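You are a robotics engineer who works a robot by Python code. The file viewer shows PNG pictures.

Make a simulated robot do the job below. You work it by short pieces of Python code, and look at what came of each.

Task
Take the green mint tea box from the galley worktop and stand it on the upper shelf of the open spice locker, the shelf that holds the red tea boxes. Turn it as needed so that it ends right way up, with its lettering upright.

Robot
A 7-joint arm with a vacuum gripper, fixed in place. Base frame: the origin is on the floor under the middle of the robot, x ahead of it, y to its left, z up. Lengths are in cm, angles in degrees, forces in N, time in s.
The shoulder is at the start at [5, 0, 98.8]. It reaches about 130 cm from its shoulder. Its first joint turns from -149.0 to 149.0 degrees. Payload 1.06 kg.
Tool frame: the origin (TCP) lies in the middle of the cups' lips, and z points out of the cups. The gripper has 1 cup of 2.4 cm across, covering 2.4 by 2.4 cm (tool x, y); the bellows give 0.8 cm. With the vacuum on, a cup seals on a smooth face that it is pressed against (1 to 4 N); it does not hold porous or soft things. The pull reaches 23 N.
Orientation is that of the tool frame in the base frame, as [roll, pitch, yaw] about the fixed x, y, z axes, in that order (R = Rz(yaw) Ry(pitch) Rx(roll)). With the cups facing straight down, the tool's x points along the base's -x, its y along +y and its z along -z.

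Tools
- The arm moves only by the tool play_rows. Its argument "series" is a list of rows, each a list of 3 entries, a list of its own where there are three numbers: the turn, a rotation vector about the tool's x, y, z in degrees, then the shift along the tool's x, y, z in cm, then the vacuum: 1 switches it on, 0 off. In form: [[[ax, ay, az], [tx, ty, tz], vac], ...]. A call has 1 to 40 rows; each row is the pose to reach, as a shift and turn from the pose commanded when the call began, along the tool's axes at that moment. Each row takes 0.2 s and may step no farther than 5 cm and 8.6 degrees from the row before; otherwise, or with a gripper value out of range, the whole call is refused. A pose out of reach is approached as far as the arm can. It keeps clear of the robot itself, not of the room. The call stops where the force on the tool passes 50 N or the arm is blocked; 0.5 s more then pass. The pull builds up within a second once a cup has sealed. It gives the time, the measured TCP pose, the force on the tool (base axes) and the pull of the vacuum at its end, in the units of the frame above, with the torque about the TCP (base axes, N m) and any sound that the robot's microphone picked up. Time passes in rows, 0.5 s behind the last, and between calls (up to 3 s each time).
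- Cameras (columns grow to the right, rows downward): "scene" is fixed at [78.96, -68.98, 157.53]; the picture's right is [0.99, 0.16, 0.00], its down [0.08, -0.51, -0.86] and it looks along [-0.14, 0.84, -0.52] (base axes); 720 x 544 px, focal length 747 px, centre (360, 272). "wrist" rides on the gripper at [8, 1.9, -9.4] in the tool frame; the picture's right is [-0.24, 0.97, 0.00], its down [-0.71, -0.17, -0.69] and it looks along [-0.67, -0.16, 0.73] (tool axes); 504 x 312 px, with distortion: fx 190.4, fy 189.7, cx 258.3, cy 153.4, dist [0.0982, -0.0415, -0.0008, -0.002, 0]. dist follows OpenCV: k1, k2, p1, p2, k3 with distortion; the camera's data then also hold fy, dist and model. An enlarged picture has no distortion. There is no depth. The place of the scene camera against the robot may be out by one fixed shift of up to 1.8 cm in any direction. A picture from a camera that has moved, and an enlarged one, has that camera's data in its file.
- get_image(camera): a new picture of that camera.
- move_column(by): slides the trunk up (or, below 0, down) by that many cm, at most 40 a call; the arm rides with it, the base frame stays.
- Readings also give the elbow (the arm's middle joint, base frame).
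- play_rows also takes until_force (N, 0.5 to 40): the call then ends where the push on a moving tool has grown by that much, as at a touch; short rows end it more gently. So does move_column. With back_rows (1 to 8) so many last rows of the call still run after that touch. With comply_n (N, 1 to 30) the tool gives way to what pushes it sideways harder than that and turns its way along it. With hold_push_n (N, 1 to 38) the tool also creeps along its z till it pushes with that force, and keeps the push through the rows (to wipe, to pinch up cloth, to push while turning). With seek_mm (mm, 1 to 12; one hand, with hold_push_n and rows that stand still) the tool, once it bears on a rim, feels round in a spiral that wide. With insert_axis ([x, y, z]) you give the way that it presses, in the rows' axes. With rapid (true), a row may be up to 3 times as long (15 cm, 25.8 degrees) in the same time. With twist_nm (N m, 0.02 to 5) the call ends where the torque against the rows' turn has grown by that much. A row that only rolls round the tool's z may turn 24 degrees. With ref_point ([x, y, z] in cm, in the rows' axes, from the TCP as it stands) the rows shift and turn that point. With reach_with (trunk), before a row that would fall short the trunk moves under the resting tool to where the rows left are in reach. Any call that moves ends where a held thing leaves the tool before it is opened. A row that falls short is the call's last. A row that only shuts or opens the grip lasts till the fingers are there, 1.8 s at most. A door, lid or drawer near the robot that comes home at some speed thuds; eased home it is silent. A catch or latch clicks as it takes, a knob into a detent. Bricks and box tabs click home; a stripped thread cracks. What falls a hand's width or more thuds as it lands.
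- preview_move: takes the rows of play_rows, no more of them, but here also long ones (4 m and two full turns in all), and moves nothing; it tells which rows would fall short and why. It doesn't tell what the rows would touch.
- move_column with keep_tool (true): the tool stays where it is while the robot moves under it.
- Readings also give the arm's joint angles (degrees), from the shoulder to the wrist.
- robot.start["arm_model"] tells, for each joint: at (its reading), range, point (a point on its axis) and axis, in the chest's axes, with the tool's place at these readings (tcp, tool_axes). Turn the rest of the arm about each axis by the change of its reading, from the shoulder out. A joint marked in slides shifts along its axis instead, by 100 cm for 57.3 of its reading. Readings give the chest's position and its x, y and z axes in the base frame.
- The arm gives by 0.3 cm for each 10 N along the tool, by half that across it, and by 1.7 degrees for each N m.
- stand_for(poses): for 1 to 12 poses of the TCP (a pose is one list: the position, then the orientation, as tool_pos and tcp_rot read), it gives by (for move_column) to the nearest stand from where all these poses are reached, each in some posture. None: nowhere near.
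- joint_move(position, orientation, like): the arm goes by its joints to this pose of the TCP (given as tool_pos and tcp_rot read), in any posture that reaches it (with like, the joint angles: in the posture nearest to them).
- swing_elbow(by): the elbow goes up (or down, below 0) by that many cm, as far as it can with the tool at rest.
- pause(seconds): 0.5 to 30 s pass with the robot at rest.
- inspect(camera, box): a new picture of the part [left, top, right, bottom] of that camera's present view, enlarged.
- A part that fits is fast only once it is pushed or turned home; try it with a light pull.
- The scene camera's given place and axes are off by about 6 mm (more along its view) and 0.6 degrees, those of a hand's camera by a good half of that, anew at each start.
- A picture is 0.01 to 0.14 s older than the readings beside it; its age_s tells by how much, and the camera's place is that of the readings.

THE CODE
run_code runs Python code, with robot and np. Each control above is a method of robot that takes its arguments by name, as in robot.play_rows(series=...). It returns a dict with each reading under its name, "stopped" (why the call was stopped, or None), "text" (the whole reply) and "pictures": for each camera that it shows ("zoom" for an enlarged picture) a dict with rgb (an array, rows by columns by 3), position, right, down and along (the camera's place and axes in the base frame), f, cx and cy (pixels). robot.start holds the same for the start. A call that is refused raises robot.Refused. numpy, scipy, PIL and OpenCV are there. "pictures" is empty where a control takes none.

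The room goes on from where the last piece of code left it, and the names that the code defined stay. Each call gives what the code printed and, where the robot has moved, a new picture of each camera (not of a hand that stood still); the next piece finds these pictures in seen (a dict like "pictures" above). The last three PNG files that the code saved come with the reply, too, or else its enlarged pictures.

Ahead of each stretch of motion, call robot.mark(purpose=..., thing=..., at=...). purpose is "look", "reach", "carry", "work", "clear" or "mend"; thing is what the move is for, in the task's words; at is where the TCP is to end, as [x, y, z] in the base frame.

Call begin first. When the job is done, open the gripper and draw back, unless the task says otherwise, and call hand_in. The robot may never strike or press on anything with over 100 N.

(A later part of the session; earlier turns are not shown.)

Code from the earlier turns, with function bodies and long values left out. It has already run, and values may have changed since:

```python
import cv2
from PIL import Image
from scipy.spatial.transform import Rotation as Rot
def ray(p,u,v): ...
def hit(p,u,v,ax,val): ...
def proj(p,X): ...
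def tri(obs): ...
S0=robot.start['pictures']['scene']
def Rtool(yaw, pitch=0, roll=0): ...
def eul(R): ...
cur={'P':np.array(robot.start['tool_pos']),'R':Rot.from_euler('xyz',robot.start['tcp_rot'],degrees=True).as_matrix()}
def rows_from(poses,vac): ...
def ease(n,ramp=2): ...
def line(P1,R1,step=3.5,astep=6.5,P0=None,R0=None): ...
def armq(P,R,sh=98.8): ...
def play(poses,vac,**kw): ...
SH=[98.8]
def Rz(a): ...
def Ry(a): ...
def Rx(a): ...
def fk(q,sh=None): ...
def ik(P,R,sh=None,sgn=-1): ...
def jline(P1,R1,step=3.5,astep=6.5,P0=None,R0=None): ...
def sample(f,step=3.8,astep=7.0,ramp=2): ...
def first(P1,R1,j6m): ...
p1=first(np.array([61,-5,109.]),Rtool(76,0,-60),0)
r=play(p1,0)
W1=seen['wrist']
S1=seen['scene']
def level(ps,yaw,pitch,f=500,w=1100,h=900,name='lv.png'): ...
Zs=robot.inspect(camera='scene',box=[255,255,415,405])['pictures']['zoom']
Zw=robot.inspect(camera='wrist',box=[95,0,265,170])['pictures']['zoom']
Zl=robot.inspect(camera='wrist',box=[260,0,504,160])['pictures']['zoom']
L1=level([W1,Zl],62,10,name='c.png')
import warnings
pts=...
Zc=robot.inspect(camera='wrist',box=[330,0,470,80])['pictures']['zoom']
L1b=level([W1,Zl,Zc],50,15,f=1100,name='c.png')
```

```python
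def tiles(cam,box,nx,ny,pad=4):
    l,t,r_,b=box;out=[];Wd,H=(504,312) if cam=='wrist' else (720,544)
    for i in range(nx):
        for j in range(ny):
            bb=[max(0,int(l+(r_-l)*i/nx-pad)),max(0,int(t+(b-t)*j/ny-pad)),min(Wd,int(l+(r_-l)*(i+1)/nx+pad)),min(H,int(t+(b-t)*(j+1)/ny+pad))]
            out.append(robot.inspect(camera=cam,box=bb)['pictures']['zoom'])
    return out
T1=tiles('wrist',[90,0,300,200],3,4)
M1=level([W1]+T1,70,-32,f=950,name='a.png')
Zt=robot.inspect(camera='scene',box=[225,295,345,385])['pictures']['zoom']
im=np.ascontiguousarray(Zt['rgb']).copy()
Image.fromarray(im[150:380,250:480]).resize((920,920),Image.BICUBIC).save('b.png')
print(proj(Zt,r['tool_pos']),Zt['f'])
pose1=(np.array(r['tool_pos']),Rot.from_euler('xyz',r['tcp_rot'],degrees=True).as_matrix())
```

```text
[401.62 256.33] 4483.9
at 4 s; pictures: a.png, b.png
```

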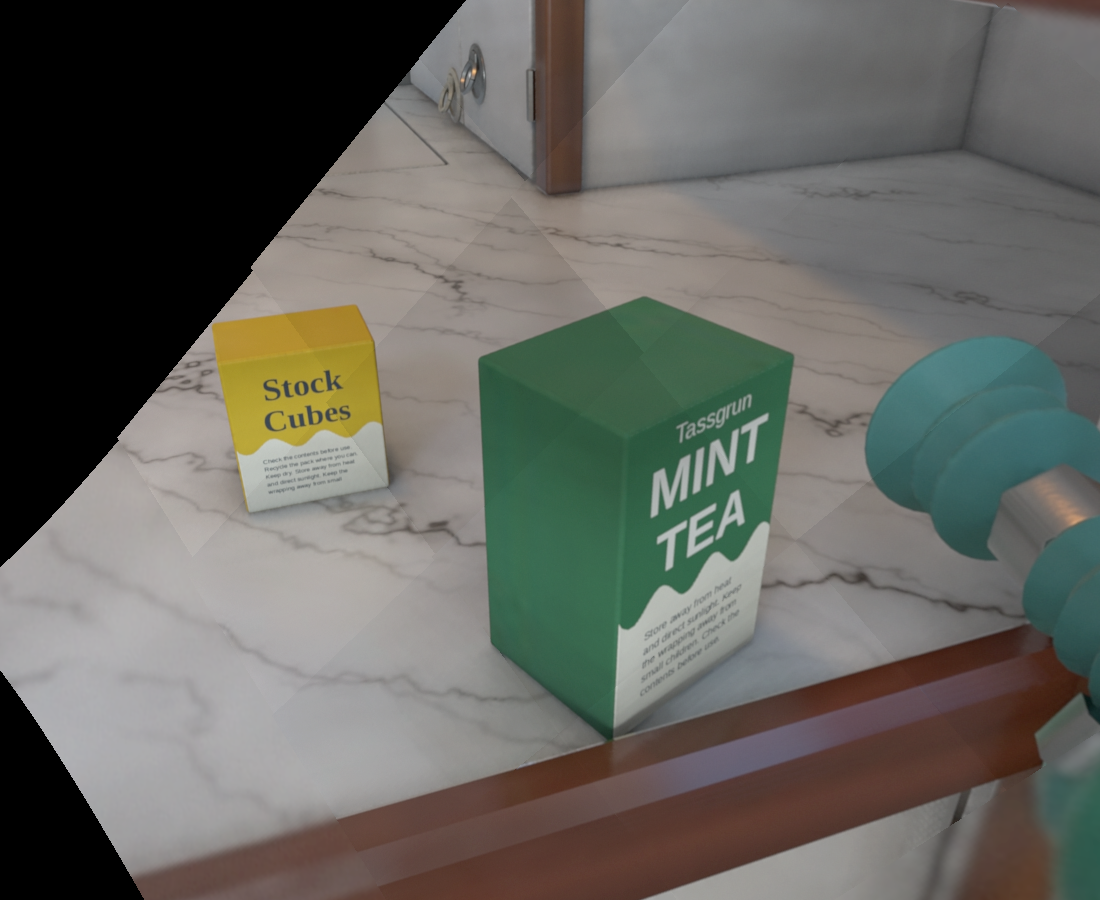

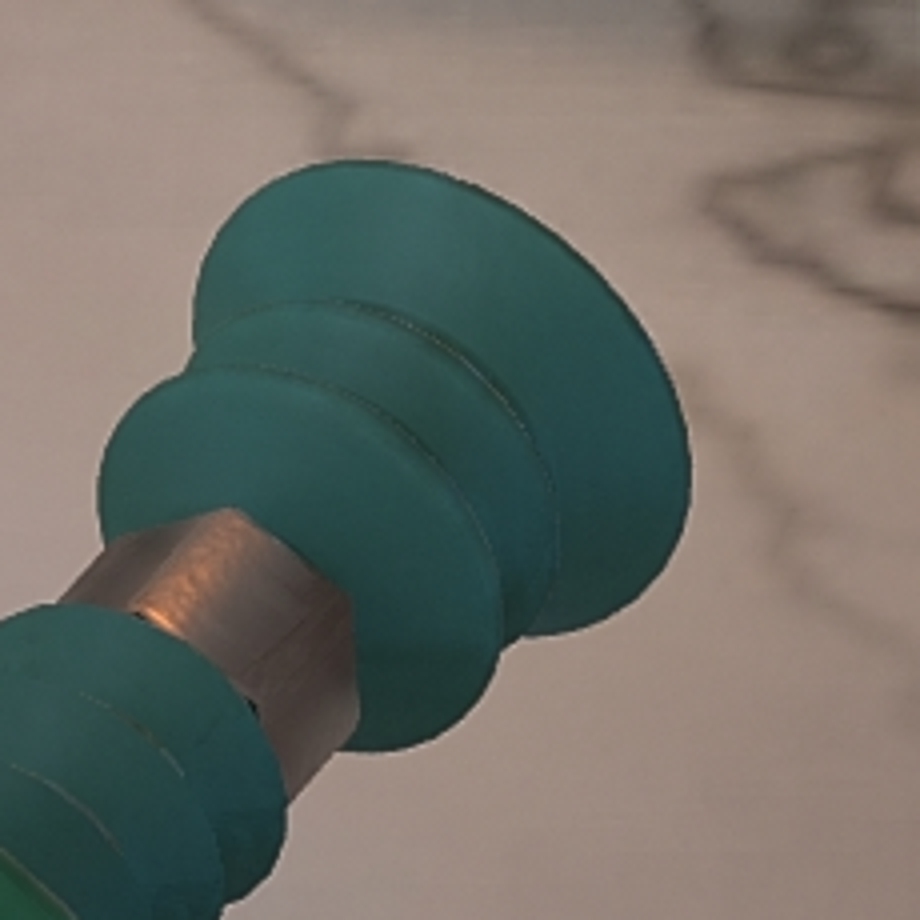

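```python
from scipy.optimize import least_squares
def corr(p,e,pose=None):
    q=dict(p);dR=Rot.from_rotvec(e[3:6],degrees=True).as_matrix();dt=np.array(e[:3])
    if pose is not None: dR=pose[1]@dR@pose[1].T;dt=pose[1]@dt
    q['position']=np.array(p['position'])+dt
    for k in('right','down','along'):q[k]=dR@p[k]
    return q
def pj(p,X):
    X=np.array(X,float)-p['position'];z=X@p['along'];return np.stack([X@p['right']/z*p['f']+p['cx'],X@p['down']/z*p['f']+p['cy']],-1)
def corner(b,z0,k):
    x,y,yaw,w,d,h=b
    return np.array([x,y,z0])+Rz(yaw)@np.array([w/2*(1 if k[2]=='R' else -1),0 if k[1]=='F' else d,h if k[0]=='T' else 0])
mS={k:v[0] for k,v in pts.items() if k[0]!='s'};sS={k[1:]:v[0] for k,v in pts.items() if k[0]=='s'}
mW=dict(TFL=(627,438),TFR=(795,353),TBR=(644,296),TBL=(478,359),BFL=(613,741),BFR=(752,641),BBL=(491,645))
sW=dict(TFL=(220,364),TFR=(374,343),TBR=(357,305),TBL=(213,323),BFL=(249,512),BFR=(388,485))
lip=[(865,445),(875,410),(905,372),(950,345),(995,336),(1035,345),(1060,372),(1067,398),(875,485),(900,505)]
def res(x):
    es,ew,z0,b,s,hc,lr,lz=x[:6],x[6:12],x[12],x[13:19],x[19:25],x[25:27],x[27],x[28]
    cs=corr(Zs,es);cw=corr(M1,ew,pose1);o=[es[:3]/1.2,es[3:]/0.5,ew[:3]/0.3,ew[3:]/0.3]
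    for cam,dd,bb in((cs,mS,b),(cs,sS,s),(cw,mW,b),(cw,sW,s)):
        for k,uv in dd.items():o.append((pj(cam,corner(bb,z0,k))-uv)/1.5)
    o.append((pj(corr(Zt,es),pose1[0])-(360.5,249.5))/5)
    o.append((pj(corr(S0,es),robot.start['tool_pos'])-(605.7,399))/1.3)
    o.append((pj(corr(S1,es),[*hc,z0])-(446,187))/1);o.append((pj(cw,[*hc,z0])-(447,163))/1.5)
    for uv in lip:
        oo,d=ray(cw,*uv);oo=pose1[1].T@(oo-pose1[0]);d=pose1[1].T@d;X=oo+d*(lz-oo[2])/d[2];o.append([(np.hypot(X[0],X[1])-lr)/0.03])
    o.append([(lr-1.2)/0.03,lz/0.08])
    return np.concatenate(o)
x0=np.r_[np.zeros(12),92,64,6,20,7,6,11,55,21,3,6,4,7,75,70,1.2,0]
so=least_squares(res,x0);x=so.x;sd=np.sqrt(np.diag(np.linalg.inv(so.jac.T@so.jac)))
print(so.cost);print(x[:6],x[6:12]);print('z0',x[12],sd[12]);print('box',x[13:19],sd[13:19]);print('stock',x[19:25]);print(x[25:]);print(so.fun)
es,ew,z0,box=x[:6],x[6:12],x[12],x[13:19]
cw=corr(M1,ew,pose1);cl=corr(L1b,ew,pose1);cs=corr(S1,es)
print('niche',hit(cw,550,195,2,z0),hit(cw,582,191,2,z0),hit(cw,962,150,2,z0))
xb=hit(cw,962,150,2,z0)[0];zu=hit(cl,607,604,0,xb);print('under',zu)
print([hit(cl,u,v,2,zu[2]) for u,v in [(365,536),(612,451),(640,460)]])
print('post',hit(cs,437,407,2,z0+0.5),hit(cw,1030,627,2,z0+.5),hit(cw,340,820,2,z0+.5),hit(cs,300,392,2,z0+.5))
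```

```text
16.507247488973167
[-0.12  1.58 -0.93 -0.12 -0.63  0.04] [ 0.2   0.06  0.11 -0.55  0.15  0.04]
z0 92.07598858873163 0.10549007666169494
box [64.74  6.98 21.78  6.88  5.87 10.89] [0.09 0.11 0.3  0.04 0.05 0.06]
stock [55.18 22.16 -0.14  5.88  3.91  6.86]
[74.25 72.89  1.23 -0.01]
[-0.1   1.31 -0.77 -0.23 -1.27  0.09  0.68  0.19  0.36 -1.85  0.5   0.12
 -0.26 -0.64  0.33 -0.37 -0.61 -0.06 -0.2   0.05  0.32  1.77 -0.06 -0.57
  0.49 -0.58  0.38  0.07 -0.27  1.41  0.    0.3   0.02 -0.53  0.42 -0.53
 -0.15 -0.75 -0.53  1.25  0.34  0.4   0.32 -0.09 -0.44  1.58  0.41 -1.31
  0.27 -0.68 -0.68 -0.15 -0.24 -1.35 -0.64 -0.17  0.01  0.75  0.16  0.18
  0.81  0.19 -0.2  -0.78 -0.27  0.6  -0.88 -0.27  0.58 -0.46  0.2   0.25
  0.14 -0.16 -0.1   0.12 -0.03  0.55  0.25 -0.06  1.16 -0.17]
niche [79.47 60.09 92.08] [82.34 60.22 92.08] [121.07  60.1   92.08]
under [121.07  60.25 127.98]
[array([ 87.41,  46.11, 127.98]), array([ 85.7 ,  22.  , 127.98]), array([ 87.78,  22.32, 127.98])]
post [77.56  5.37 92.58] [76.87  5.02 92.58] [53.26  5.42 92.58] [59.79  5.18 92.58]
at 4 s; pictures: none, as the robot has not moved
```

```python
o,d1=ray(cs,343,92.5);_,d2=ray(cs,462,89.5);n=np.cross(d1,d2)
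for uv in [(505,401),(597,429)]:
    oo,d=ray(cl,*uv);X=oo+d*((o-oo)@n)/(d@n);print('door edge',X,'free end',hit(cs,343,92.5,2,X[2]),hit(cs,462,89.5,2,X[2]))
for xx in (80,82,85): print(xx,[hit(cl,u,v,0,xx) for u,v in [(365,536),(612,451),(610,437),(597,429)]])
for sh in (98.8,110,121.3):
    for roll in(0,-90):
        print(sh,roll,ik([64.74,6.98,99],Rtool(111.8,0,roll),sh),ik([64.74,6.98,99],Rtool(107,0,roll),sh))
print(robot.stand_for(poses=[[64.74,6.98,99]+eul(Rtool(111.8,0,0))])['text'])
# which rolls clear the forearm at full bend
for j7 in (-30,-22,-16,-12,36,40):
    q0=ik(cur['P'],cur['R']);qa=q0.copy();qa[5]=j7;qb=qa.copy();qb[4]=-114.8
    ps=[fk(q0+t*(qa-q0)) for t in np.linspace(0.1,1,10)]+[fk(qa+t*(qb-qa)) for t in np.linspace(0.1,1,10)]
    print(j7,robot.preview_move(series=rows_from(ps,0))['text'][:150])
Zg=robot.inspect(camera='scene',box=[130,290,330,450])['pictures']['zoom'];Image.fromarray(Zg['rgb']).save('a.png')
```

```text
door edge [ 79.14  21.39 128.83] free end [ 63.35  16.95 128.83] [ 77.06  20.8  128.83]
door edge [ 85.23  22.46 129.03] free end [ 63.46  16.35 129.03] [ 77.08  20.17 129.03]
80 [array([ 80.  ,  33.53, 125.17]), array([ 80.  ,  16.01, 125.7 ]), array([ 80.  ,  16.1 , 126.26]), array([ 80.  ,  16.8 , 126.74])]
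82 [array([ 82.  ,  36.93, 125.93]), array([ 82.  ,  18.11, 126.5 ]), array([ 82.  ,  18.21, 127.1 ]), array([ 82.  ,  18.97, 127.61])]
85 [array([ 85.  ,  42.02, 127.06]), array([ 85.  ,  21.26, 127.7 ]), array([ 85.  ,  21.37, 128.36]), array([ 85.  ,  22.21, 128.93])]
98.8 0 [  -9.29    0.17   67.8    90.1  -121.09   90.2 ] [  -9.96    0.17   66.38   90.09 -116.96   90.19]
98.8 -90 [  -9.29    0.17   67.8    90.1  -121.09    0.2 ] [  -9.96    0.17   66.38   90.09 -116.96    0.19]
110 0 [  -9.29   -9.22   68.68   84.48 -120.64   79.27] [  -9.96   -9.41   67.29   85.25 -116.56   79.47]
110 -90 [  -9.29   -9.22   68.68   84.48 -120.64  -10.73] [  -9.96   -9.41   67.29   85.25 -116.56  -10.53]
121.3 0 [  -9.29  -18.21   71.37   79.33 -119.37   68.99] [  -9.96  -18.57   70.03   80.8  -115.45   69.35]
121.3 -90 [  -9.29  -18.21   71.37   79.33 -119.37  -21.01] [  -9.96  -18.57   70.03   80.8  -115.45  -20.65]
by: None
-30 would fall short: row 18, 19, 20 (row 18: the arm would meet the robot's body; short by 0.3 cm and 1.0 degrees; the last pose is in reach with the tru
-22 would fall short: row 18, 19, 20 (row 18: the arm would meet the robot's body; short by 0.4 cm and 1.0 degrees; the last pose is in reach with the tru
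-16 would fall short: row 18, 19, 20 (row 18: the arm would meet the robot's body; short by 0.5 cm and 1.0 degrees; the last pose is in reach with the tru
-12 would fall short: row 18, 19, 20 (row 18: the arm would meet the robot's body; short by 0.5 cm and 1.0 degrees; the last pose is in reach with the tru
36 every row is in reach
40 every row is in reach
at 4 s; pictures: scene, wrist, a.png
```

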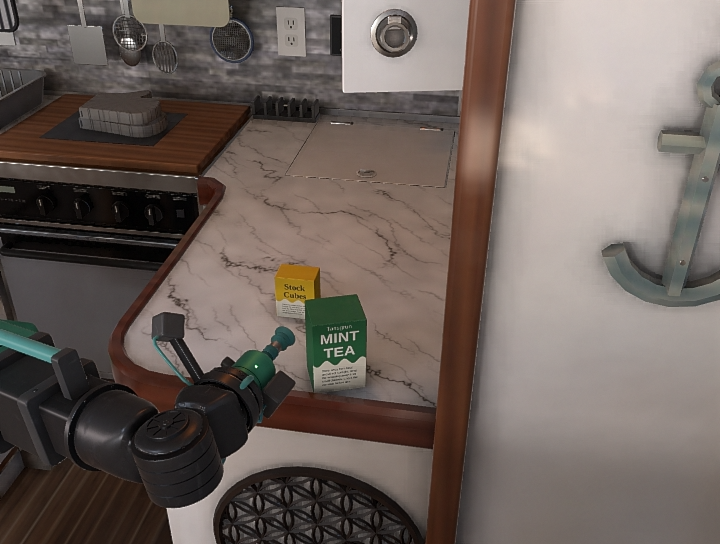

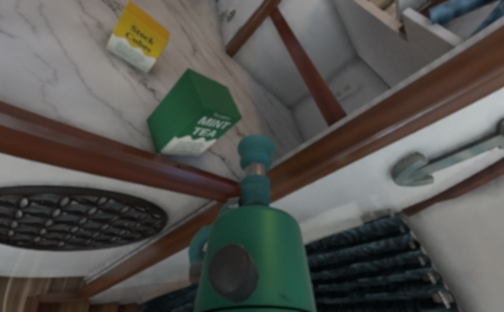

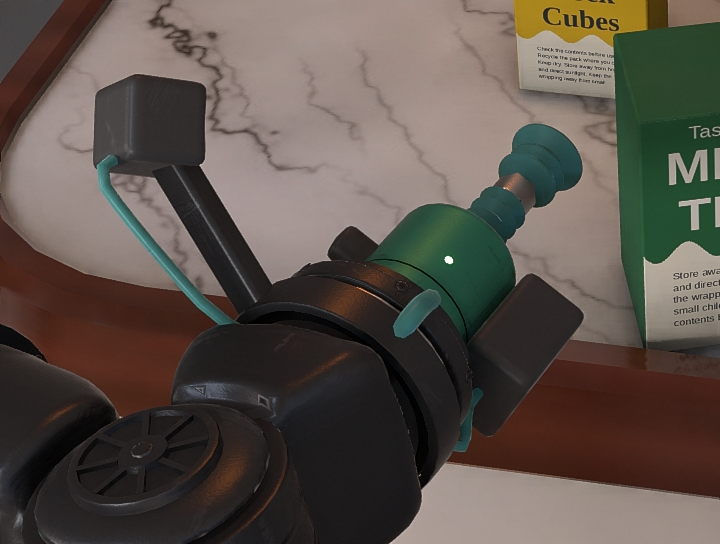

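```python
G=np.array([64.74,6.98,99.1]);nrm=Rtool(111.8)[:,2]
def headmax(P,pitch=-1,roll=-30,b=114.6):
    from scipy.optimize import brentq
    return brentq(lambda h:-ik(P,Rtool(h,pitch,roll))[4]-b,80,125)
Pp=G-2.5*nrm
robot.mark(purpose='reach',thing='green mint tea box',at=[round(float(a),1) for a in Pp])
r=robot.move_column(by=22,keep_tool=True);print(r['text'])
SH[0]=r['chest position'][2]
if r['stopped'] is None:
    cur['P']=np.array(r['tool_pos']);cur['R']=Rot.from_euler('xyz',r['tcp_rot'],degrees=True).as_matrix()
    h=headmax(Pp);p2=jline(Pp,Rtool(h,-1,-30));print(h,np.array([p[0] for p in p2]),ik(*p2[-1]))
    pv=robot.preview_move(series=rows_from(p2,0))['text'];print(pv)
    if pv.startswith('every'): r=play(p2,0)
```

```text
clock: 7.6
tool_pos: [61.01, -4.87, 109.09]
tcp_rot: [89.9, -29.9, 166.0]
contact_force: [0.0, 0.1, 0.4]
torque: [0.01, 0.01, 0.02]
pull: 0.1
joint angles: [24.8, 78.4, 3.7, 1.9, 87.9, -100.5, 18.1]
elbow: [47.65, -19.45, 110.8]
trunk travel left (down, up): [-70.3, 0.7]
chest position: [-0.1, 0.01, 120.55]
chest axes: [[1.0, 0.0, 0.0], [0.0, 1.0, 0.0], [0.0, 0.0, 1.0]]
104.1036369199519 [[ 61.28  -4.47 108.67]
 [ 61.9   -3.5  107.63]
 [ 62.65  -2.21 106.28]
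 [ 63.36  -0.9  104.9 ]
 [ 64.     0.43 103.51]
 [ 64.6    1.78 102.1 ]
 [ 65.14   3.15 100.67]
 [ 65.52   4.22  99.56]
 [ 65.67   4.66  99.1 ]] [ -12.14  -17.52   70.12   80.52 -114.6    40.17]
every row is in reach
clock: 9.9
tool_pos: [65.6, 4.6, 99.04]
tcp_rot: [91.7, -60.2, -167.3]
contact_force: [-0.4, -0.3, 0.7]
torque: [0.0, 0.0, -0.01]
pull: 0.0
joint angles: [12.2, 72.4, 7.2, 5.5, 80.6, -114.8, 40.3]
elbow: [61.04, -12.13, 102.51]
joints allow a turn about the tool's z of: [130.0, -20.0]
trunk travel left (down, up): [-70.3, 0.7]
chest position: [-0.11, 0.01, 120.55]
chest axes: [[1.0, 0.0, 0.0], [0.0, 1.0, 0.0], [0.0, 0.0, 1.0]]
at 10 s; pictures: scene, wrist
```

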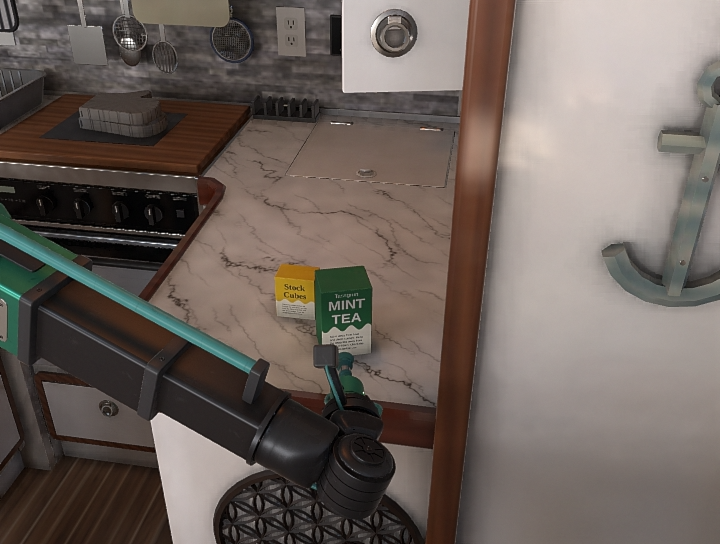

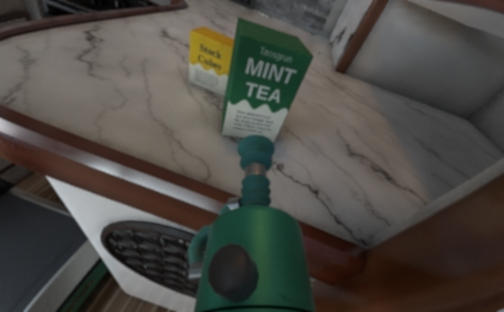

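```python
def getpose(r):return (np.array(r['tool_pos']),Rot.from_euler('xyz',r['tcp_rot'],degrees=True).as_matrix())
pose2=getpose(r);W2=seen['wrist'];S2=seen['scene']
Zs2=robot.inspect(camera='scene',box=[260,250,410,370])['pictures']['zoom'];Image.fromarray(Zs2['rgb']).save('b.png')
T2=tiles('wrist',[170,0,400,160],3,3)
M2=level([W2]+T2,88,-25,f=850,name='a.png')
```

```text
at 10 s; pictures: b.png, a.png
```

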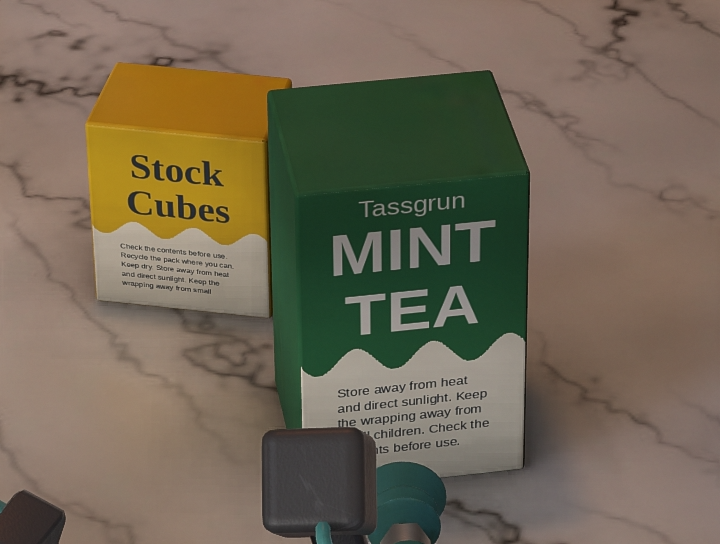

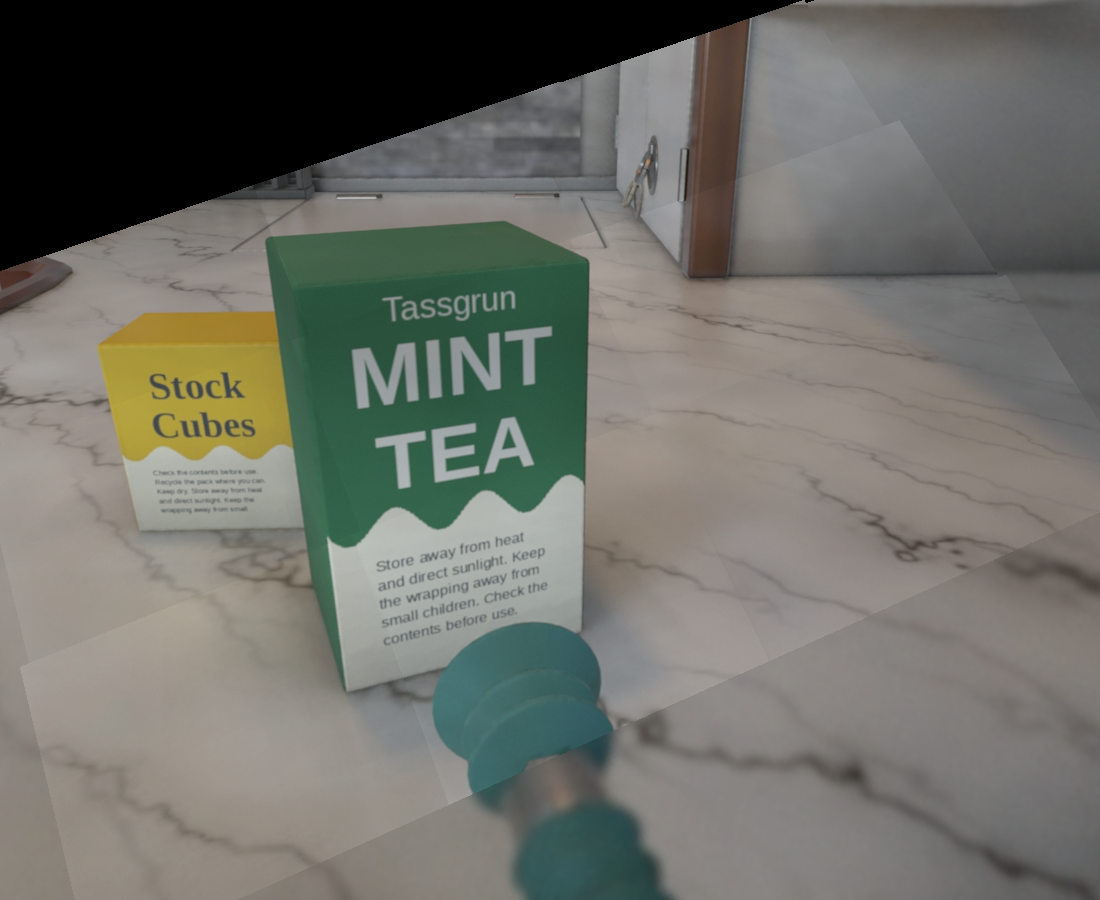

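```python
mS2=dict(TFL=(298,196),TFR=(530,171),TBR=(491,70),TBL=(267,91),BFR=(524,468))
mW2=dict(TFL=(298,289),TFR=(589,260),TBR=(506,221),TBL=(265,237),BFL=(347,693),BFR=(582,631))
sS2=dict(TFL=(86,123),TBL=(118,62),TBR=(291,78),BFL=(97,301),BFR=(270,317))
sW2=dict(TFL=(98,345),TBL=(145,312),BFL=(140,531))
def res2(x):
    o=[res(x[:29])];es,ew,z0,s,hc=x[:6],x[6:12],x[12],x[19:25],x[25:27];b=np.r_[x[29:32],x[16:19]]
    c_s=corr(Zs2,es);c_w=corr(M2,ew,pose2)
    for cam,dd,bb in((c_s,mS2,b),(c_s,sS2,s),(c_w,mW2,b),(c_w,sW2,s)):
        for k,uv in dd.items():o.append((pj(cam,corner(bb,z0,k))-uv)/1.5)
    o.append((pj(c_w,[*hc,z0])-(606,248))/1.5)
    o.append((pj(c_w,[*x[32:34],z0])-(728,277))/1.5);o.append((pj(corr(M1,ew,pose1),[*x[32:34],z0])-(582,191))/1.5)
    return np.concatenate(o)
so=least_squares(res2,np.r_[x[:29],64,14,21,82,60]);x=so.x;sd=np.sqrt(np.diag(np.linalg.inv(so.jac.T@so.jac)))
print(so.cost,x[:12],x[12],x[13:19],x[19:25],x[29:],sd[29:])
es,ew,z0=x[:6],x[6:12],x[12];box2=np.r_[x[29:32],x[16:19]]
G=np.array([box2[0],box2[1],z0+7.0]);nrm=Rtool(90+box2[2])[:,2]
print(G,ik(G,Rtool(90+box2[2],0,-30)),[headmax(G-d*nrm,0) for d in (0,1,2,4)])
```

```text
31.816540179855124 [ 0.54  1.69 -0.74 -0.27 -0.45  0.64  0.46  0.16 -0.27 -0.24  0.33 -0.11] 92.14804079185656 [64.45  6.73 22.19  6.9   5.88 10.91] [54.76 21.71  0.25  5.88  3.89  6.91] [63.99 14.03 21.08 81.66 59.8 ] [0.03 0.07 0.27 0.23 0.49]
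[63.99 14.03 99.15] [  -3.45  -17.95   69.43   81.99 -113.27   40.4 ] [112.67862135726538, 111.77786150020204, 110.88531766609805, 109.12632932929779]
at 10 s; pictures: none, as the robot has not moved
```

```python
Rg=Rtool(90+box2[2],0,-30);Pp=G-1.2*nrm
p3=jline(Pp,Rg,step=2.5)
print(np.array([p[0] for p in p3]),ik(*p3[-1]))
pv=robot.preview_move(series=rows_from(p3,0))['text'];print(pv)
robot.mark(purpose='reach',thing='green mint tea box',at=[round(float(a),1) for a in G])
if pv.startswith('every'): r=play(p3,0)
```

```text
[[65.61  5.29 99.1 ]
 [65.45  6.83 99.11]
 [65.19  8.81 99.12]
 [64.86 10.78 99.14]
 [64.56 12.29 99.14]
 [64.42 12.91 99.15]] [  -4.39  -17.82   69.92   81.7  -114.17   40.4 ]
every row is in reach
clock: 11.5
tool_pos: [64.36, 12.79, 99.1]
tcp_rot: [89.5, -59.9, -158.4]
contact_force: [0.2, 0.0, 0.3]
torque: [0.02, -0.01, -0.03]
pull: 0.0
joint angles: [4.5, 72.1, 7.1, 5.5, 81.7, -114.5, 40.3]
elbow: [61.8, -4.71, 102.11]
joints allow a turn about the tool's z of: [130.0, -20.0]
trunk travel left (down, up): [-70.3, 0.7]
chest position: [-0.1, 0.01, 120.55]
chest axes: [[1.0, 0.0, 0.0], [0.0, 1.0, 0.0], [0.0, 0.0, 1.0]]
at 11 s; pictures: scene, wrist
```

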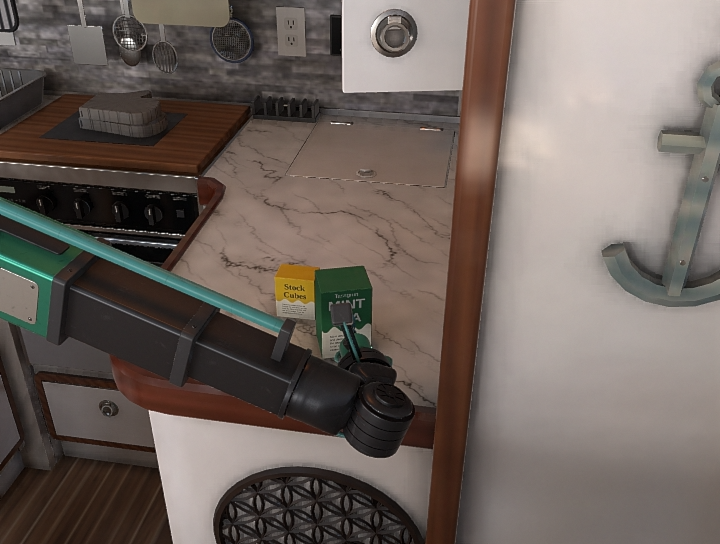

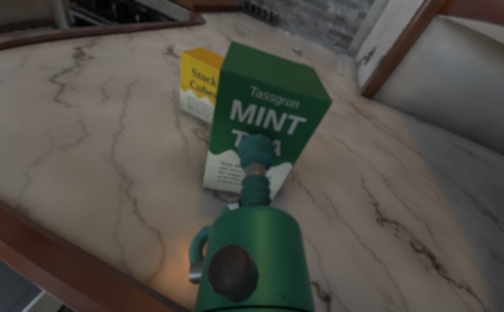

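```python
pose3=getpose(r);W3=seen['wrist']
p4=[(G+d*nrm,Rg) for d in (-0.8,-0.4,-0.15,0.05,0.25,0.45,0.6)]
r=play(p4,1,until_force=3)
```

```text
clock: 12.9
tool_pos: [64.0, 13.81, 99.18]
tcp_rot: [89.8, -60.1, -158.5]
contact_force: [0.2, 0.7, 0.0]
torque: [0.0, 0.01, -0.04]
pull: 23.3
joint angles: [3.7, 72.0, 7.0, 5.3, 82.0, -113.6, 40.4]
elbow: [61.5, -3.53, 102.05]
joints allow a turn about the tool's z of: [130.0, -30.0]
trunk travel left (down, up): [-70.0, 1.0]
chest position: [-0.1, 0.01, 120.55]
chest axes: [[1.0, 0.0001, 0.0], [-0.0001, 1.0, 0.0], [0.0, 0.0, 1.0]]
stopped in row 5: the force on the tool changed by as much as was asked; the commanded pose now lies on the row's line, as far along as the tool got
at 13 s; pictures: scene, wrist
```

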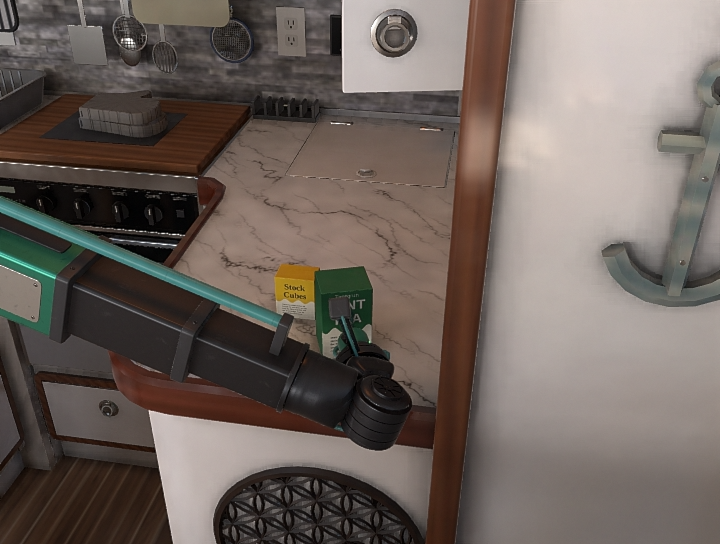

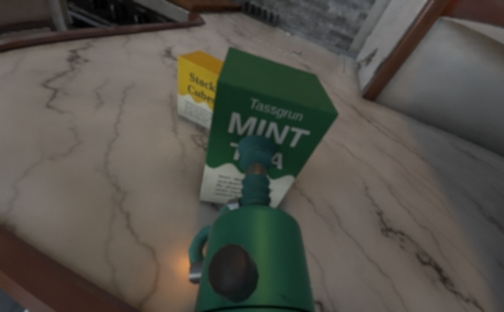

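```python
pose4=getpose(r);W4=seen['wrist']
T4=tiles('wrist',[180,30,350,220],2,3)
M4=level([W4]+T4,92,-42,f=750,name='a.png')
Zb=robot.inspect(camera='scene',box=[60,0,280,130])['pictures']['zoom'];Image.fromarray(Zb['rgb']).save('b.png')
camT={k:pose4[1].T@W4[k] for k in('right','down','along')};camP=pose4[1].T@(W4['position']-pose4[0])
def wcam(P,R):
    q=dict(W4);q['position']=np.array(P)+R@camP
    for k in camT:q[k]=R@camT[k]
    return q
def vis(P,R,X):
    q=wcam(P,R);d=np.array(X)-q['position']
    if d@q['along']<0.5*np.linalg.norm(d):return 0
    u,v=proj(q,X);return int(0<u<504 and 0<v<312)
tg=[(85,25,150),(85,25,165),(85,42,150),(85,42,165),(85,58,150),(85,58,165),(72,38,150),(72,38,165),(62,38,150),(62,38,165)]
for P,h in (([60,36,116],65),([58,42,124],60),([58,46,132],55)):
    for pit,roll in((0,-30),(20,-30),(35,-30),(0,-70),(15,-55),(20,-65),(30,-70)):
        R=Rtool(h,pit,roll);print(P,pit,roll,[vis(P,R,X) for X in tg],ik(P,R),wcam(P,R)['position'])
```

```text
[60, 36, 116] 0 -30 [0, 0, 0, 0, 0, 0, 0, 0, 0, 0] [ 21.56  -5.16  50.57  95.43 -43.69  52.52] [ 53.79  28.54 123.74]
[60, 36, 116] 20 -30 [0, 0, 0, 0, 0, 0, 0, 0, 0, 0] [ 22.45 -12.28  52.42 127.15 -52.86  25.97] [ 52.91  26.65 120.06]
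[60, 36, 116] 35 -30 [0, 0, 0, 0, 0, 0, 0, 0, 0, 0] [ 24.16 -16.43  55.21 143.56 -64.4   14.07] [ 52.63  26.05 116.96]
[60, 36, 116] 0 -70 [0, 0, 0, 0, 0, 0, 0, 0, 0, 0] [ 21.56  -5.16  50.57  95.43 -43.69  12.52] [ 49.81  30.4  120.34]
[60, 36, 116] 15 -55 [0, 0, 0, 0, 0, 0, 0, 0, 0, 0] [ 22.07 -10.63  51.73 120.33 -49.66   6.43] [ 50.52  28.71 119.34]
[60, 36, 116] 20 -65 [0, 0, 1, 0, 1, 0, 0, 0, 0, 0] [ 22.45 -12.28  52.42 127.15 -52.86  -9.03] [ 49.7   29.21 117.42]
[60, 36, 116] 30 -70 [0, 0, 1, 1, 1, 0, 0, 0, 0, 0] [ 23.51 -15.2   54.17 138.68 -60.33 -22.63] [ 49.42  29.57 115.07]
[58, 42, 124] 0 -30 [0, 0, 0, 0, 0, 0, 0, 0, 0, 0] [ 30.25   3.93  50.3   83.16 -29.98  67.89] [ 51.17  35.11 131.74]
[58, 42, 124] 20 -30 [0, 0, 0, 0, 0, 0, 0, 0, 0, 0] [ 30.9   -3.52  51.3  130.61 -37.01  23.74] [ 50.13  33.3  128.06]
[58, 42, 124] 35 -30 [0, 0, 0, 0, 1, 0, 0, 0, 0, 0] [ 32.12  -8.14  53.79 150.25 -50.54   6.84] [ 49.8   32.73 124.96]
[58, 42, 124] 0 -70 [0, 0, 0, 0, 1, 0, 0, 0, 0, 0] [ 30.25   3.93  50.3   83.16 -29.98  27.89] [ 47.36  37.31 128.34]
[58, 42, 124] 15 -55 [0, 0, 1, 0, 1, 0, 0, 0, 0, 0] [ 30.62  -1.74  50.78 120.96 -33.54   7.54] [ 47.92  35.56 127.34]
[58, 42, 124] 20 -65 [0, 0, 1, 0, 1, 0, 0, 0, 0, 0] [ 30.9   -3.52  51.3  130.61 -37.01 -11.26] [ 47.15  36.13 125.42]
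[58, 42, 124] 30 -70 [1, 0, 1, 1, 1, 1, 1, 0, 0, 0] [ 31.66  -6.74  52.81 144.95 -45.71 -28.81] [ 46.9   36.51 123.07]
[58, 46, 132] 0 -30 [0, 0, 0, 0, 0, 0, 0, 0, 0, 0] [ 35.75  12.5   52.92  58.21 -22.82  93.91] [ 50.59  39.73 139.74]
[58, 46, 132] 20 -30 [0, 0, 1, 0, 1, 0, 0, 0, 0, 0] [ 36.17   5.25  52.99 130.52 -23.51  23.67] [ 49.4   38.02 136.06]
[58, 46, 132] 35 -30 [0, 0, 1, 0, 1, 0, 0, 0, 0, 0] [ 36.95   0.4   54.98 155.93 -38.48  -0.14] [ 49.02  37.48 132.96]
[58, 46, 132] 0 -70 [0, 0, 1, 0, 1, 0, 0, 0, 0, 0] [ 35.75  12.5   52.92  58.21 -22.82  53.91] [ 46.99  42.25 136.34]
[58, 46, 132] 15 -55 [0, 0, 1, 0, 1, 0, 0, 0, 0, 0] [ 35.99   7.04  52.69 114.74 -20.27  13.93] [ 47.4   40.47 135.34]
[58, 46, 132] 20 -65 [0, 0, 1, 1, 1, 1, 1, 0, 0, 0] [ 36.17   5.25  52.99 130.52 -23.51 -11.33] [ 46.68  41.1  133.42]
[58, 46, 132] 30 -70 [1, 0, 1, 1, 1, 1, 1, 0, 0, 0] [ 36.66   1.91  54.15 150.02 -33.05 -34.78] [ 46.47  41.5  131.07]
at 13 s; pictures: a.png, b.png
```

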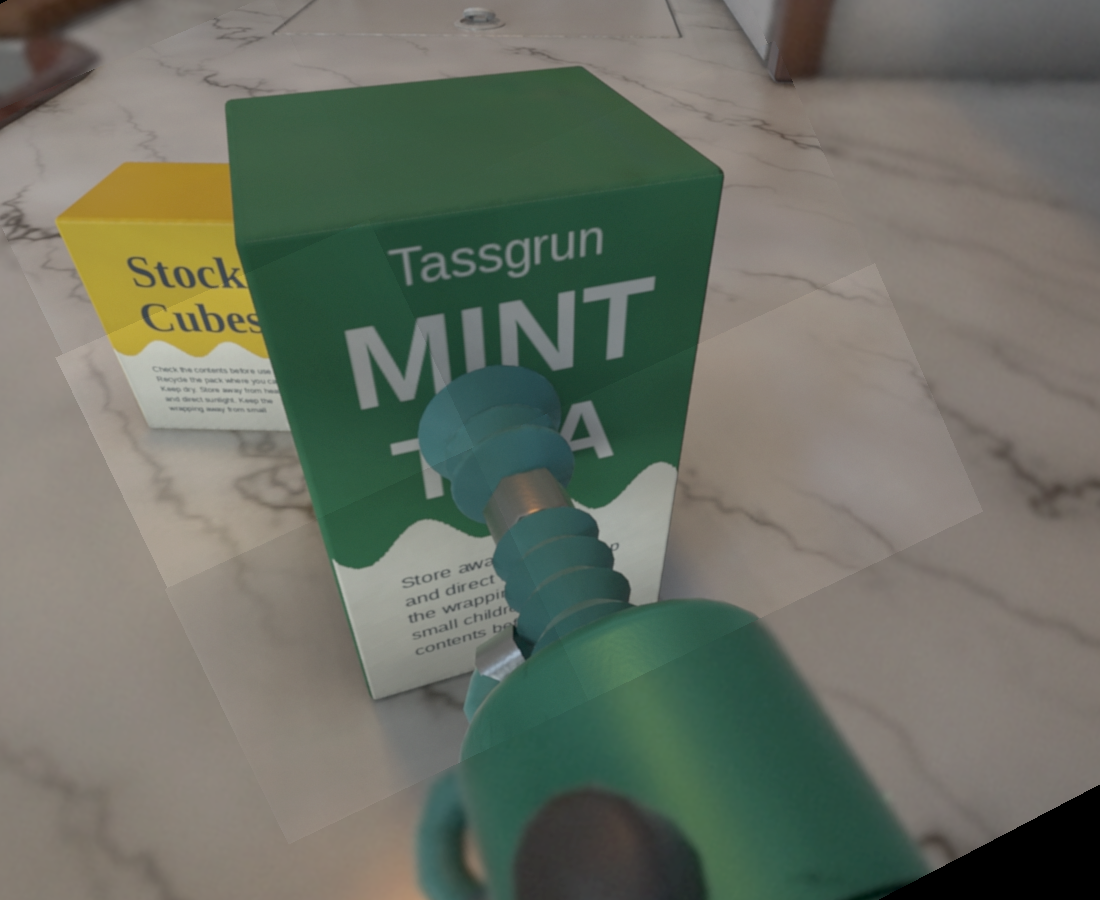

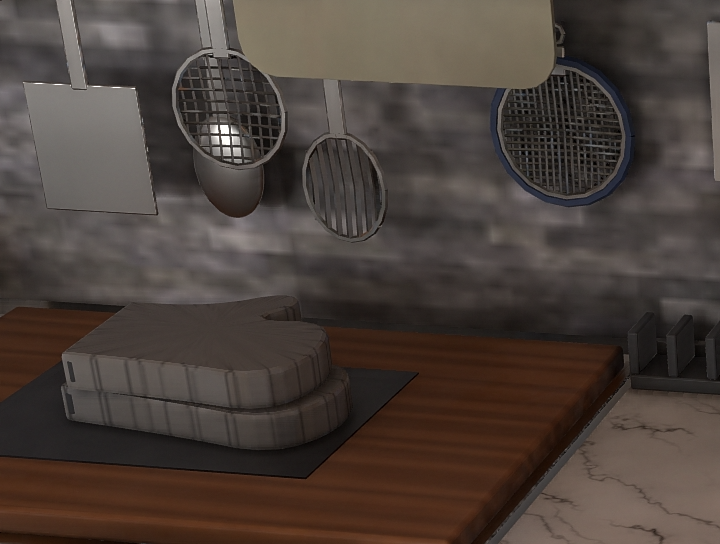

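```python
def bez(ps,t):
    ps=[np.array(p,float) for p in ps]
    while len(ps)>1: ps=[a+(b-a)*t for a,b in zip(ps,ps[1:])]
    return ps[0]
h0=90+box2[2];Ps=cur['P'].copy()
Rb=Rtool(0,0,-30).T   # level box axes (ahead, left, up) in the tool frame
def boxc(P,R):return np.array([P+R@Rb@np.array([a,b,c]) for a in(-0.5,5.5) for b in(-3.5,3.5) for c in(-7,4)])
def f(t):
    a=bez([[h0,0,-30],[h0-3,0,-30],[74,3,-33],[55,22,-62]],t)
    return bez([Ps,Ps+[0,0,14],[65,26,115],[59,44,130]],t),Rtool(*a)
p5=sample(f,step=3.2,astep=6)
for P,R in p5:
    c=boxc(P,R);print(P,ik(P,R),'box',c.min(0),c.max(0)[2].round(1),'cam',wcam(P,R)['position'])
pv=robot.preview_move(series=rows_from(p5,1))['text'];print(pv)
```

```text
[ 64.    13.83 100.13] [  -3.66  -17.19   69.08   82.34 -113.32   41.22] box [58.77 12.12 93.13] 104.1 cam [ 65.03   4.18 107.88]
[ 64.02  14.06 102.44] [  -3.59  -15.44   68.11   83.53 -112.43   43.22] box [58.86 12.4  95.44] 106.5 cam [ 64.85   4.38 110.17]
[ 64.05  14.82 105.34] [  -3.21  -13.29   66.62   85.46 -109.85   45.6 ] box [59.06 13.28 98.32] 109.4 cam [ 64.42   5.06 113.01]
[ 64.06  16.14 108.03] [  -2.38  -11.38   64.84   87.66 -105.56   47.41] box [ 59.33  14.78 100.96] 112.2 cam [ 63.72   6.3  115.59]
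[ 64.03  17.95 110.42] [ -1.04  -9.78  62.85  89.97 -99.82  48.3 ] box [ 59.62  16.8  103.29] 114.7 cam [ 62.76   8.05 117.8 ]
[ 63.92  20.09 112.52] [  0.81  -8.46  60.79  92.28 -93.15  48.16] box [ 59.85  19.18 105.3 ] 117.0 cam [ 61.59  10.19 119.64]
[ 63.73  22.39 114.4 ] [  3.09  -7.33  58.8   94.58 -86.    47.02] box [ 59.85  21.51 107.09] 119.1 cam [ 60.3   12.59 121.2 ]
[ 63.46  24.77 116.13] [  5.75  -6.32  56.98  96.92 -78.7   44.99] box [ 59.41  23.53 108.72] 121.1 cam [ 58.93  15.16 122.55]
[ 63.12  27.18 117.78] [  8.73  -5.35  55.39  99.4  -71.33  42.08] box [ 58.9   25.62 110.29] 123.0 cam [ 57.51  17.86 123.77]
[ 62.71  29.61 119.42] [ 12.01  -4.37  54.05 102.15 -63.99  38.27] box [ 58.33  27.77 111.85] 124.9 cam [ 56.07  20.68 124.91]
[ 62.24  32.05 121.07] [ 15.51  -3.36  53.02 105.28 -56.8   33.47] box [ 57.71  29.97 113.44] 126.8 cam [ 54.61  23.59 126.01]
[ 61.7   34.47 122.75] [ 19.16  -2.3   52.3  108.98 -49.9   27.54] box [ 57.06  32.21 115.09] 128.7 cam [ 53.17  26.56 127.07]
[ 61.11  36.87 124.46] [ 22.86  -1.2   51.92 113.46 -43.46  20.32] box [ 56.39  34.48 116.8 ] 130.7 cam [ 51.77  29.56 128.12]
[ 60.47  39.22 126.21] [ 26.53  -0.05  51.87 119.01 -37.66  11.57] box [ 55.7   36.75 118.58] 132.7 cam [ 50.42  32.57 129.16]
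[ 59.79  41.53 128.  ] [ 30.12   1.12  52.12 125.93 -32.67   1.03] box [ 55.    39.   120.45] 134.7 cam [ 49.13  35.57 130.21]
[ 59.24  43.29 129.41] [ 32.79   2.03  52.51 132.36 -29.5   -8.46] box [ 54.46  40.45 121.96] 136.3 cam [ 48.18  37.87 131.02]
[ 59.  44. 130.] [ 33.86   2.41  52.71 135.29 -28.38 -12.7 ] box [ 54.24  41.04 122.59] 136.9 cam [ 47.8   38.81 131.36]
every row is in reach
at 13 s; pictures: scene, wrist
```

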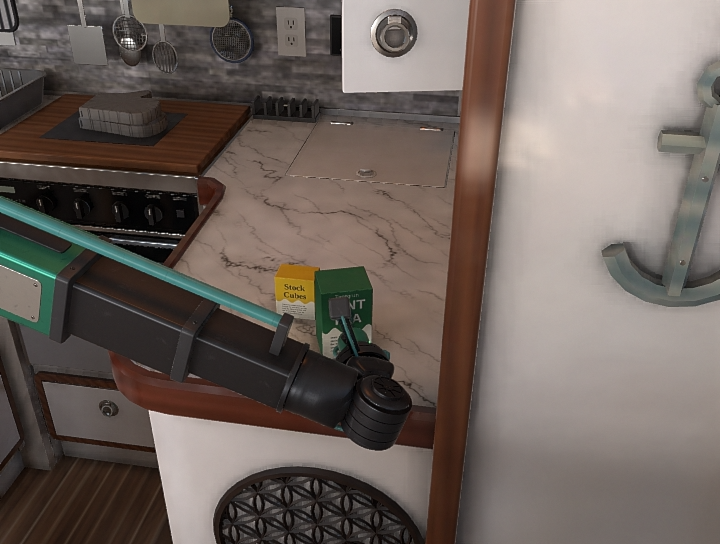

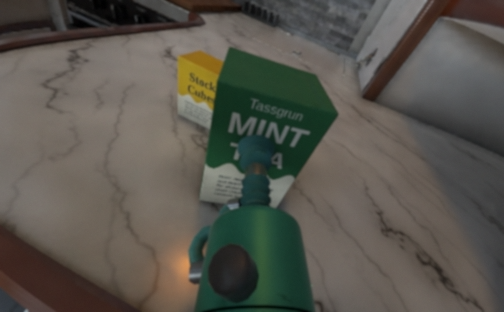

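```python
robot.mark(purpose='carry',thing='green mint tea box',at=[59,44,130])
r=play(p5,1)
pose5=getpose(r);W5=robot.get_image(camera='wrist')['pictures']['wrist']
T5=tiles('wrist',[168,0,504,260],4,5)
M5=level([W5]+T5,12,15,f=650,w=1200,h=1000,name='a.png')
```

```text
clock: 16.6
tool_pos: [59.23, 44.0, 129.81]
tcp_rot: [65.7, -26.0, 155.8]
contact_force: [-0.1, 0.1, -2.5]
torque: [-0.06, 0.04, 0.0]
pull: 22.8
joint angles: [-33.9, 92.3, 2.1, 0.6, 135.7, -28.0, -13.2]
elbow: [40.12, 23.8, 122.08]
joints allow a turn about the tool's z of: [180.0, -160.0]
trunk travel left (down, up): [-70.0, 1.0]
chest position: [-0.1, 0.02, 120.55]
chest axes: [[1.0, 0.0, 0.0], [0.0, 1.0, -0.0001], [0.0, 0.0001, 1.0]]
at 17 s; pictures: scene, wrist, a.png
```

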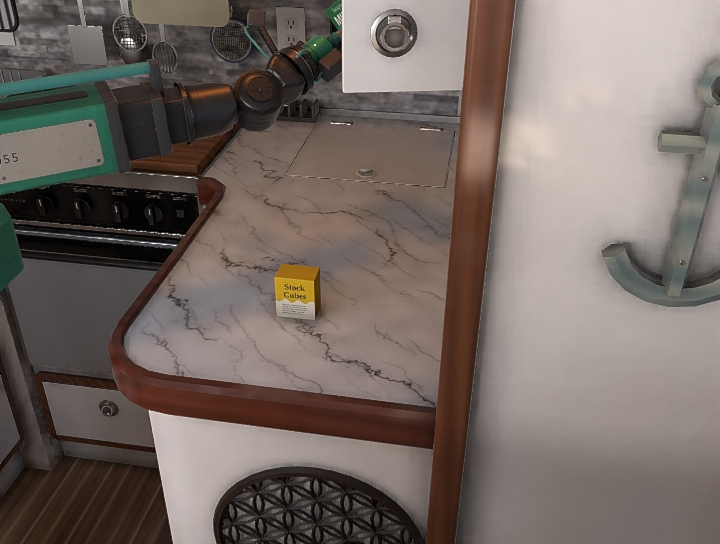

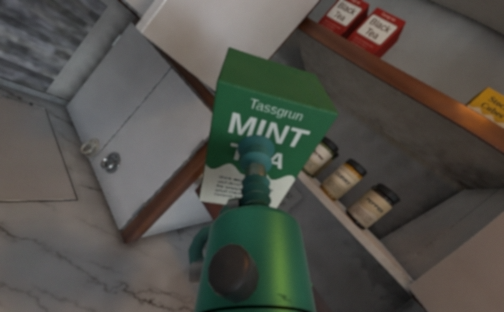

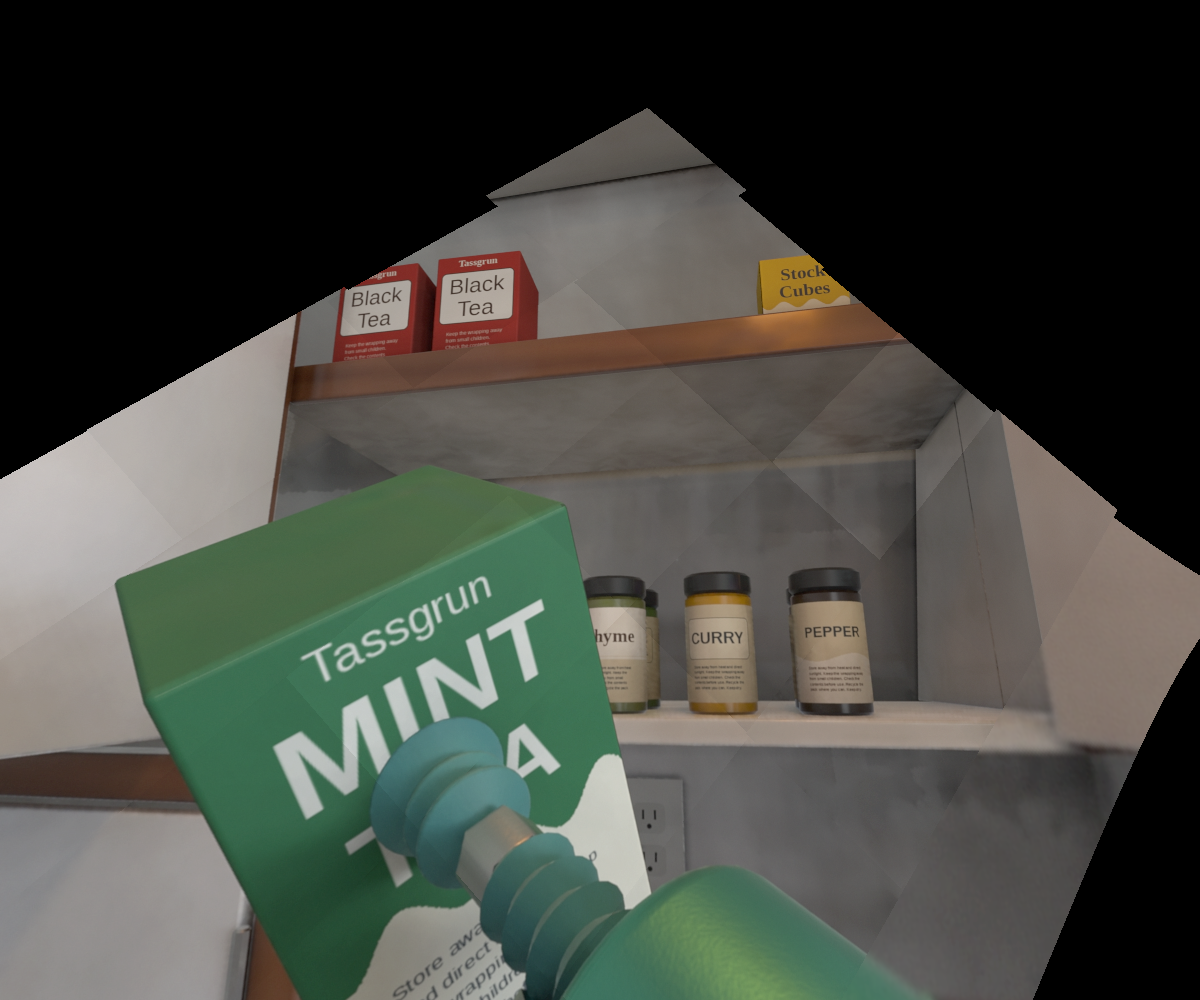

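```python
c5=corr(M5,ew,pose5);print(c5['position'])
for xf in (83,85.3,88):
    print('xf',xf)
    for nm,uv in dict(railTL=(294,367),railBL=(290,403),railTR=(865,304),railBR=(903,341),railTM=(640,329),railBM=(640,368),botT=(800,729),botB=(800,748),hingeR=(1056,738),hingeRup=(1001,412)).items(): print(' ',nm,hit(c5,*uv,0,xf))
    for nm,uv in dict(redTL=(438,259),redTR=(520,251),red1TR=(419,263),stockTL=(759,261)).items(): print(' ',nm,hit(c5,*uv,0,xf+3))
    zb=hit(c5,640,368,0,xf)[2];b=hit(c5,916,449,2,zb);print('  back',b,'ceil',hit(c5,600,181,0,b[0]))
    print('  red back',hit(c5,538,290,2,hit(c5,520,251,0,xf+3)[2]))
for z in (128.5,129): print('left door',hit(c5,0,758,2,z),hit(c5,160,740,2,z))
print(tri([(c5,1056,738),(corr(L1b,ew,pose1),597,429)]))
T5b=tiles('wrist',[60,0,260,130],2,2)
M5b=level([W5]+T5+T5b,40,15,f=500,w=1200,h=900,name='a.png')
```

```text
[ 47.22  38.56 131.73]
xf 83
  railTL [ 83.    67.97 152.7 ]
  railBL [ 83.    67.91 149.98]
  railTR [ 83.    30.49 152.63]
  railBR [ 83.    28.75 150.03]
  railTM [ 83.    43.66 152.64]
  railBM [ 83.    43.71 149.99]
  botT [ 83.    36.   129.28]
  botB [ 83.    36.07 128.39]
  hingeR [ 83.    24.58 129.03]
  hingeRup [ 83.    24.45 145.33]
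  redTL [ 86.    59.26 162.15]
  redTR [ 86.    52.79 161.83]
  red1TR [ 86.    60.8  162.04]
  stockTL [ 86.    36.03 158.44]
  back [102.28  23.62 149.99] ceil [102.28  50.27 181.56]
  red back [ 91.01  52.98 161.83]
xf 85.3
  railTL [ 85.3   69.86 154.05]
  railBL [ 85.3   69.79 151.16]
  railTR [ 85.3   29.98 153.97]
  railBR [ 85.3   28.11 151.21]
  railTM [ 85.3   43.98 153.98]
  railBM [ 85.3   44.04 151.16]
  botT [ 85.3   35.83 129.12]
  botB [ 85.3   35.91 128.17]
  hingeR [ 85.3   23.68 128.86]
  hingeRup [ 85.3   23.54 146.21]
  redTL [ 88.3   60.49 163.96]
  redTR [ 88.3   53.63 163.62]
  red1TR [ 88.3   62.12 163.84]
  stockTL [ 88.3   35.88 160.02]
  back [105.82  22.66 151.16] ceil [105.82  51.02 184.77]
  red back [ 93.6   53.84 163.62]
xf 88
  railTL [ 88.    72.08 155.63]
  railBL [ 88.    72.01 152.53]
  railTR [ 88.    29.37 155.55]
  railBR [ 88.    27.37 152.59]
  railTM [ 88.    44.37 155.56]
  railBM [ 88.    44.43 152.54]
  botT [ 88.    35.64 128.94]
  botB [ 88.    35.72 127.92]
  hingeR [ 88.    22.63 128.65]
  hingeRup [ 88.    22.47 147.23]
  redTL [ 91.    61.93 166.07]
  redTR [ 91.    54.62 165.72]
  red1TR [ 91.    63.67 165.95]
  stockTL [ 91.    35.71 161.88]
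  back [109.97  21.53 152.54] ceil [109.97  51.9  188.53]
  red back [ 96.65  54.84 165.72]
left door [ 71.05  70.1  128.5 ] [ 79.65  70.58 128.5 ]
left door [ 67.36  65.22 129.  ] [ 74.62  65.62 129.  ]
(array([ 85.64,  23.42, 129.19]), [np.float64(0.376777456484586), np.float64(0.37677745648461414)])
at 17 s; pictures: a.png
```

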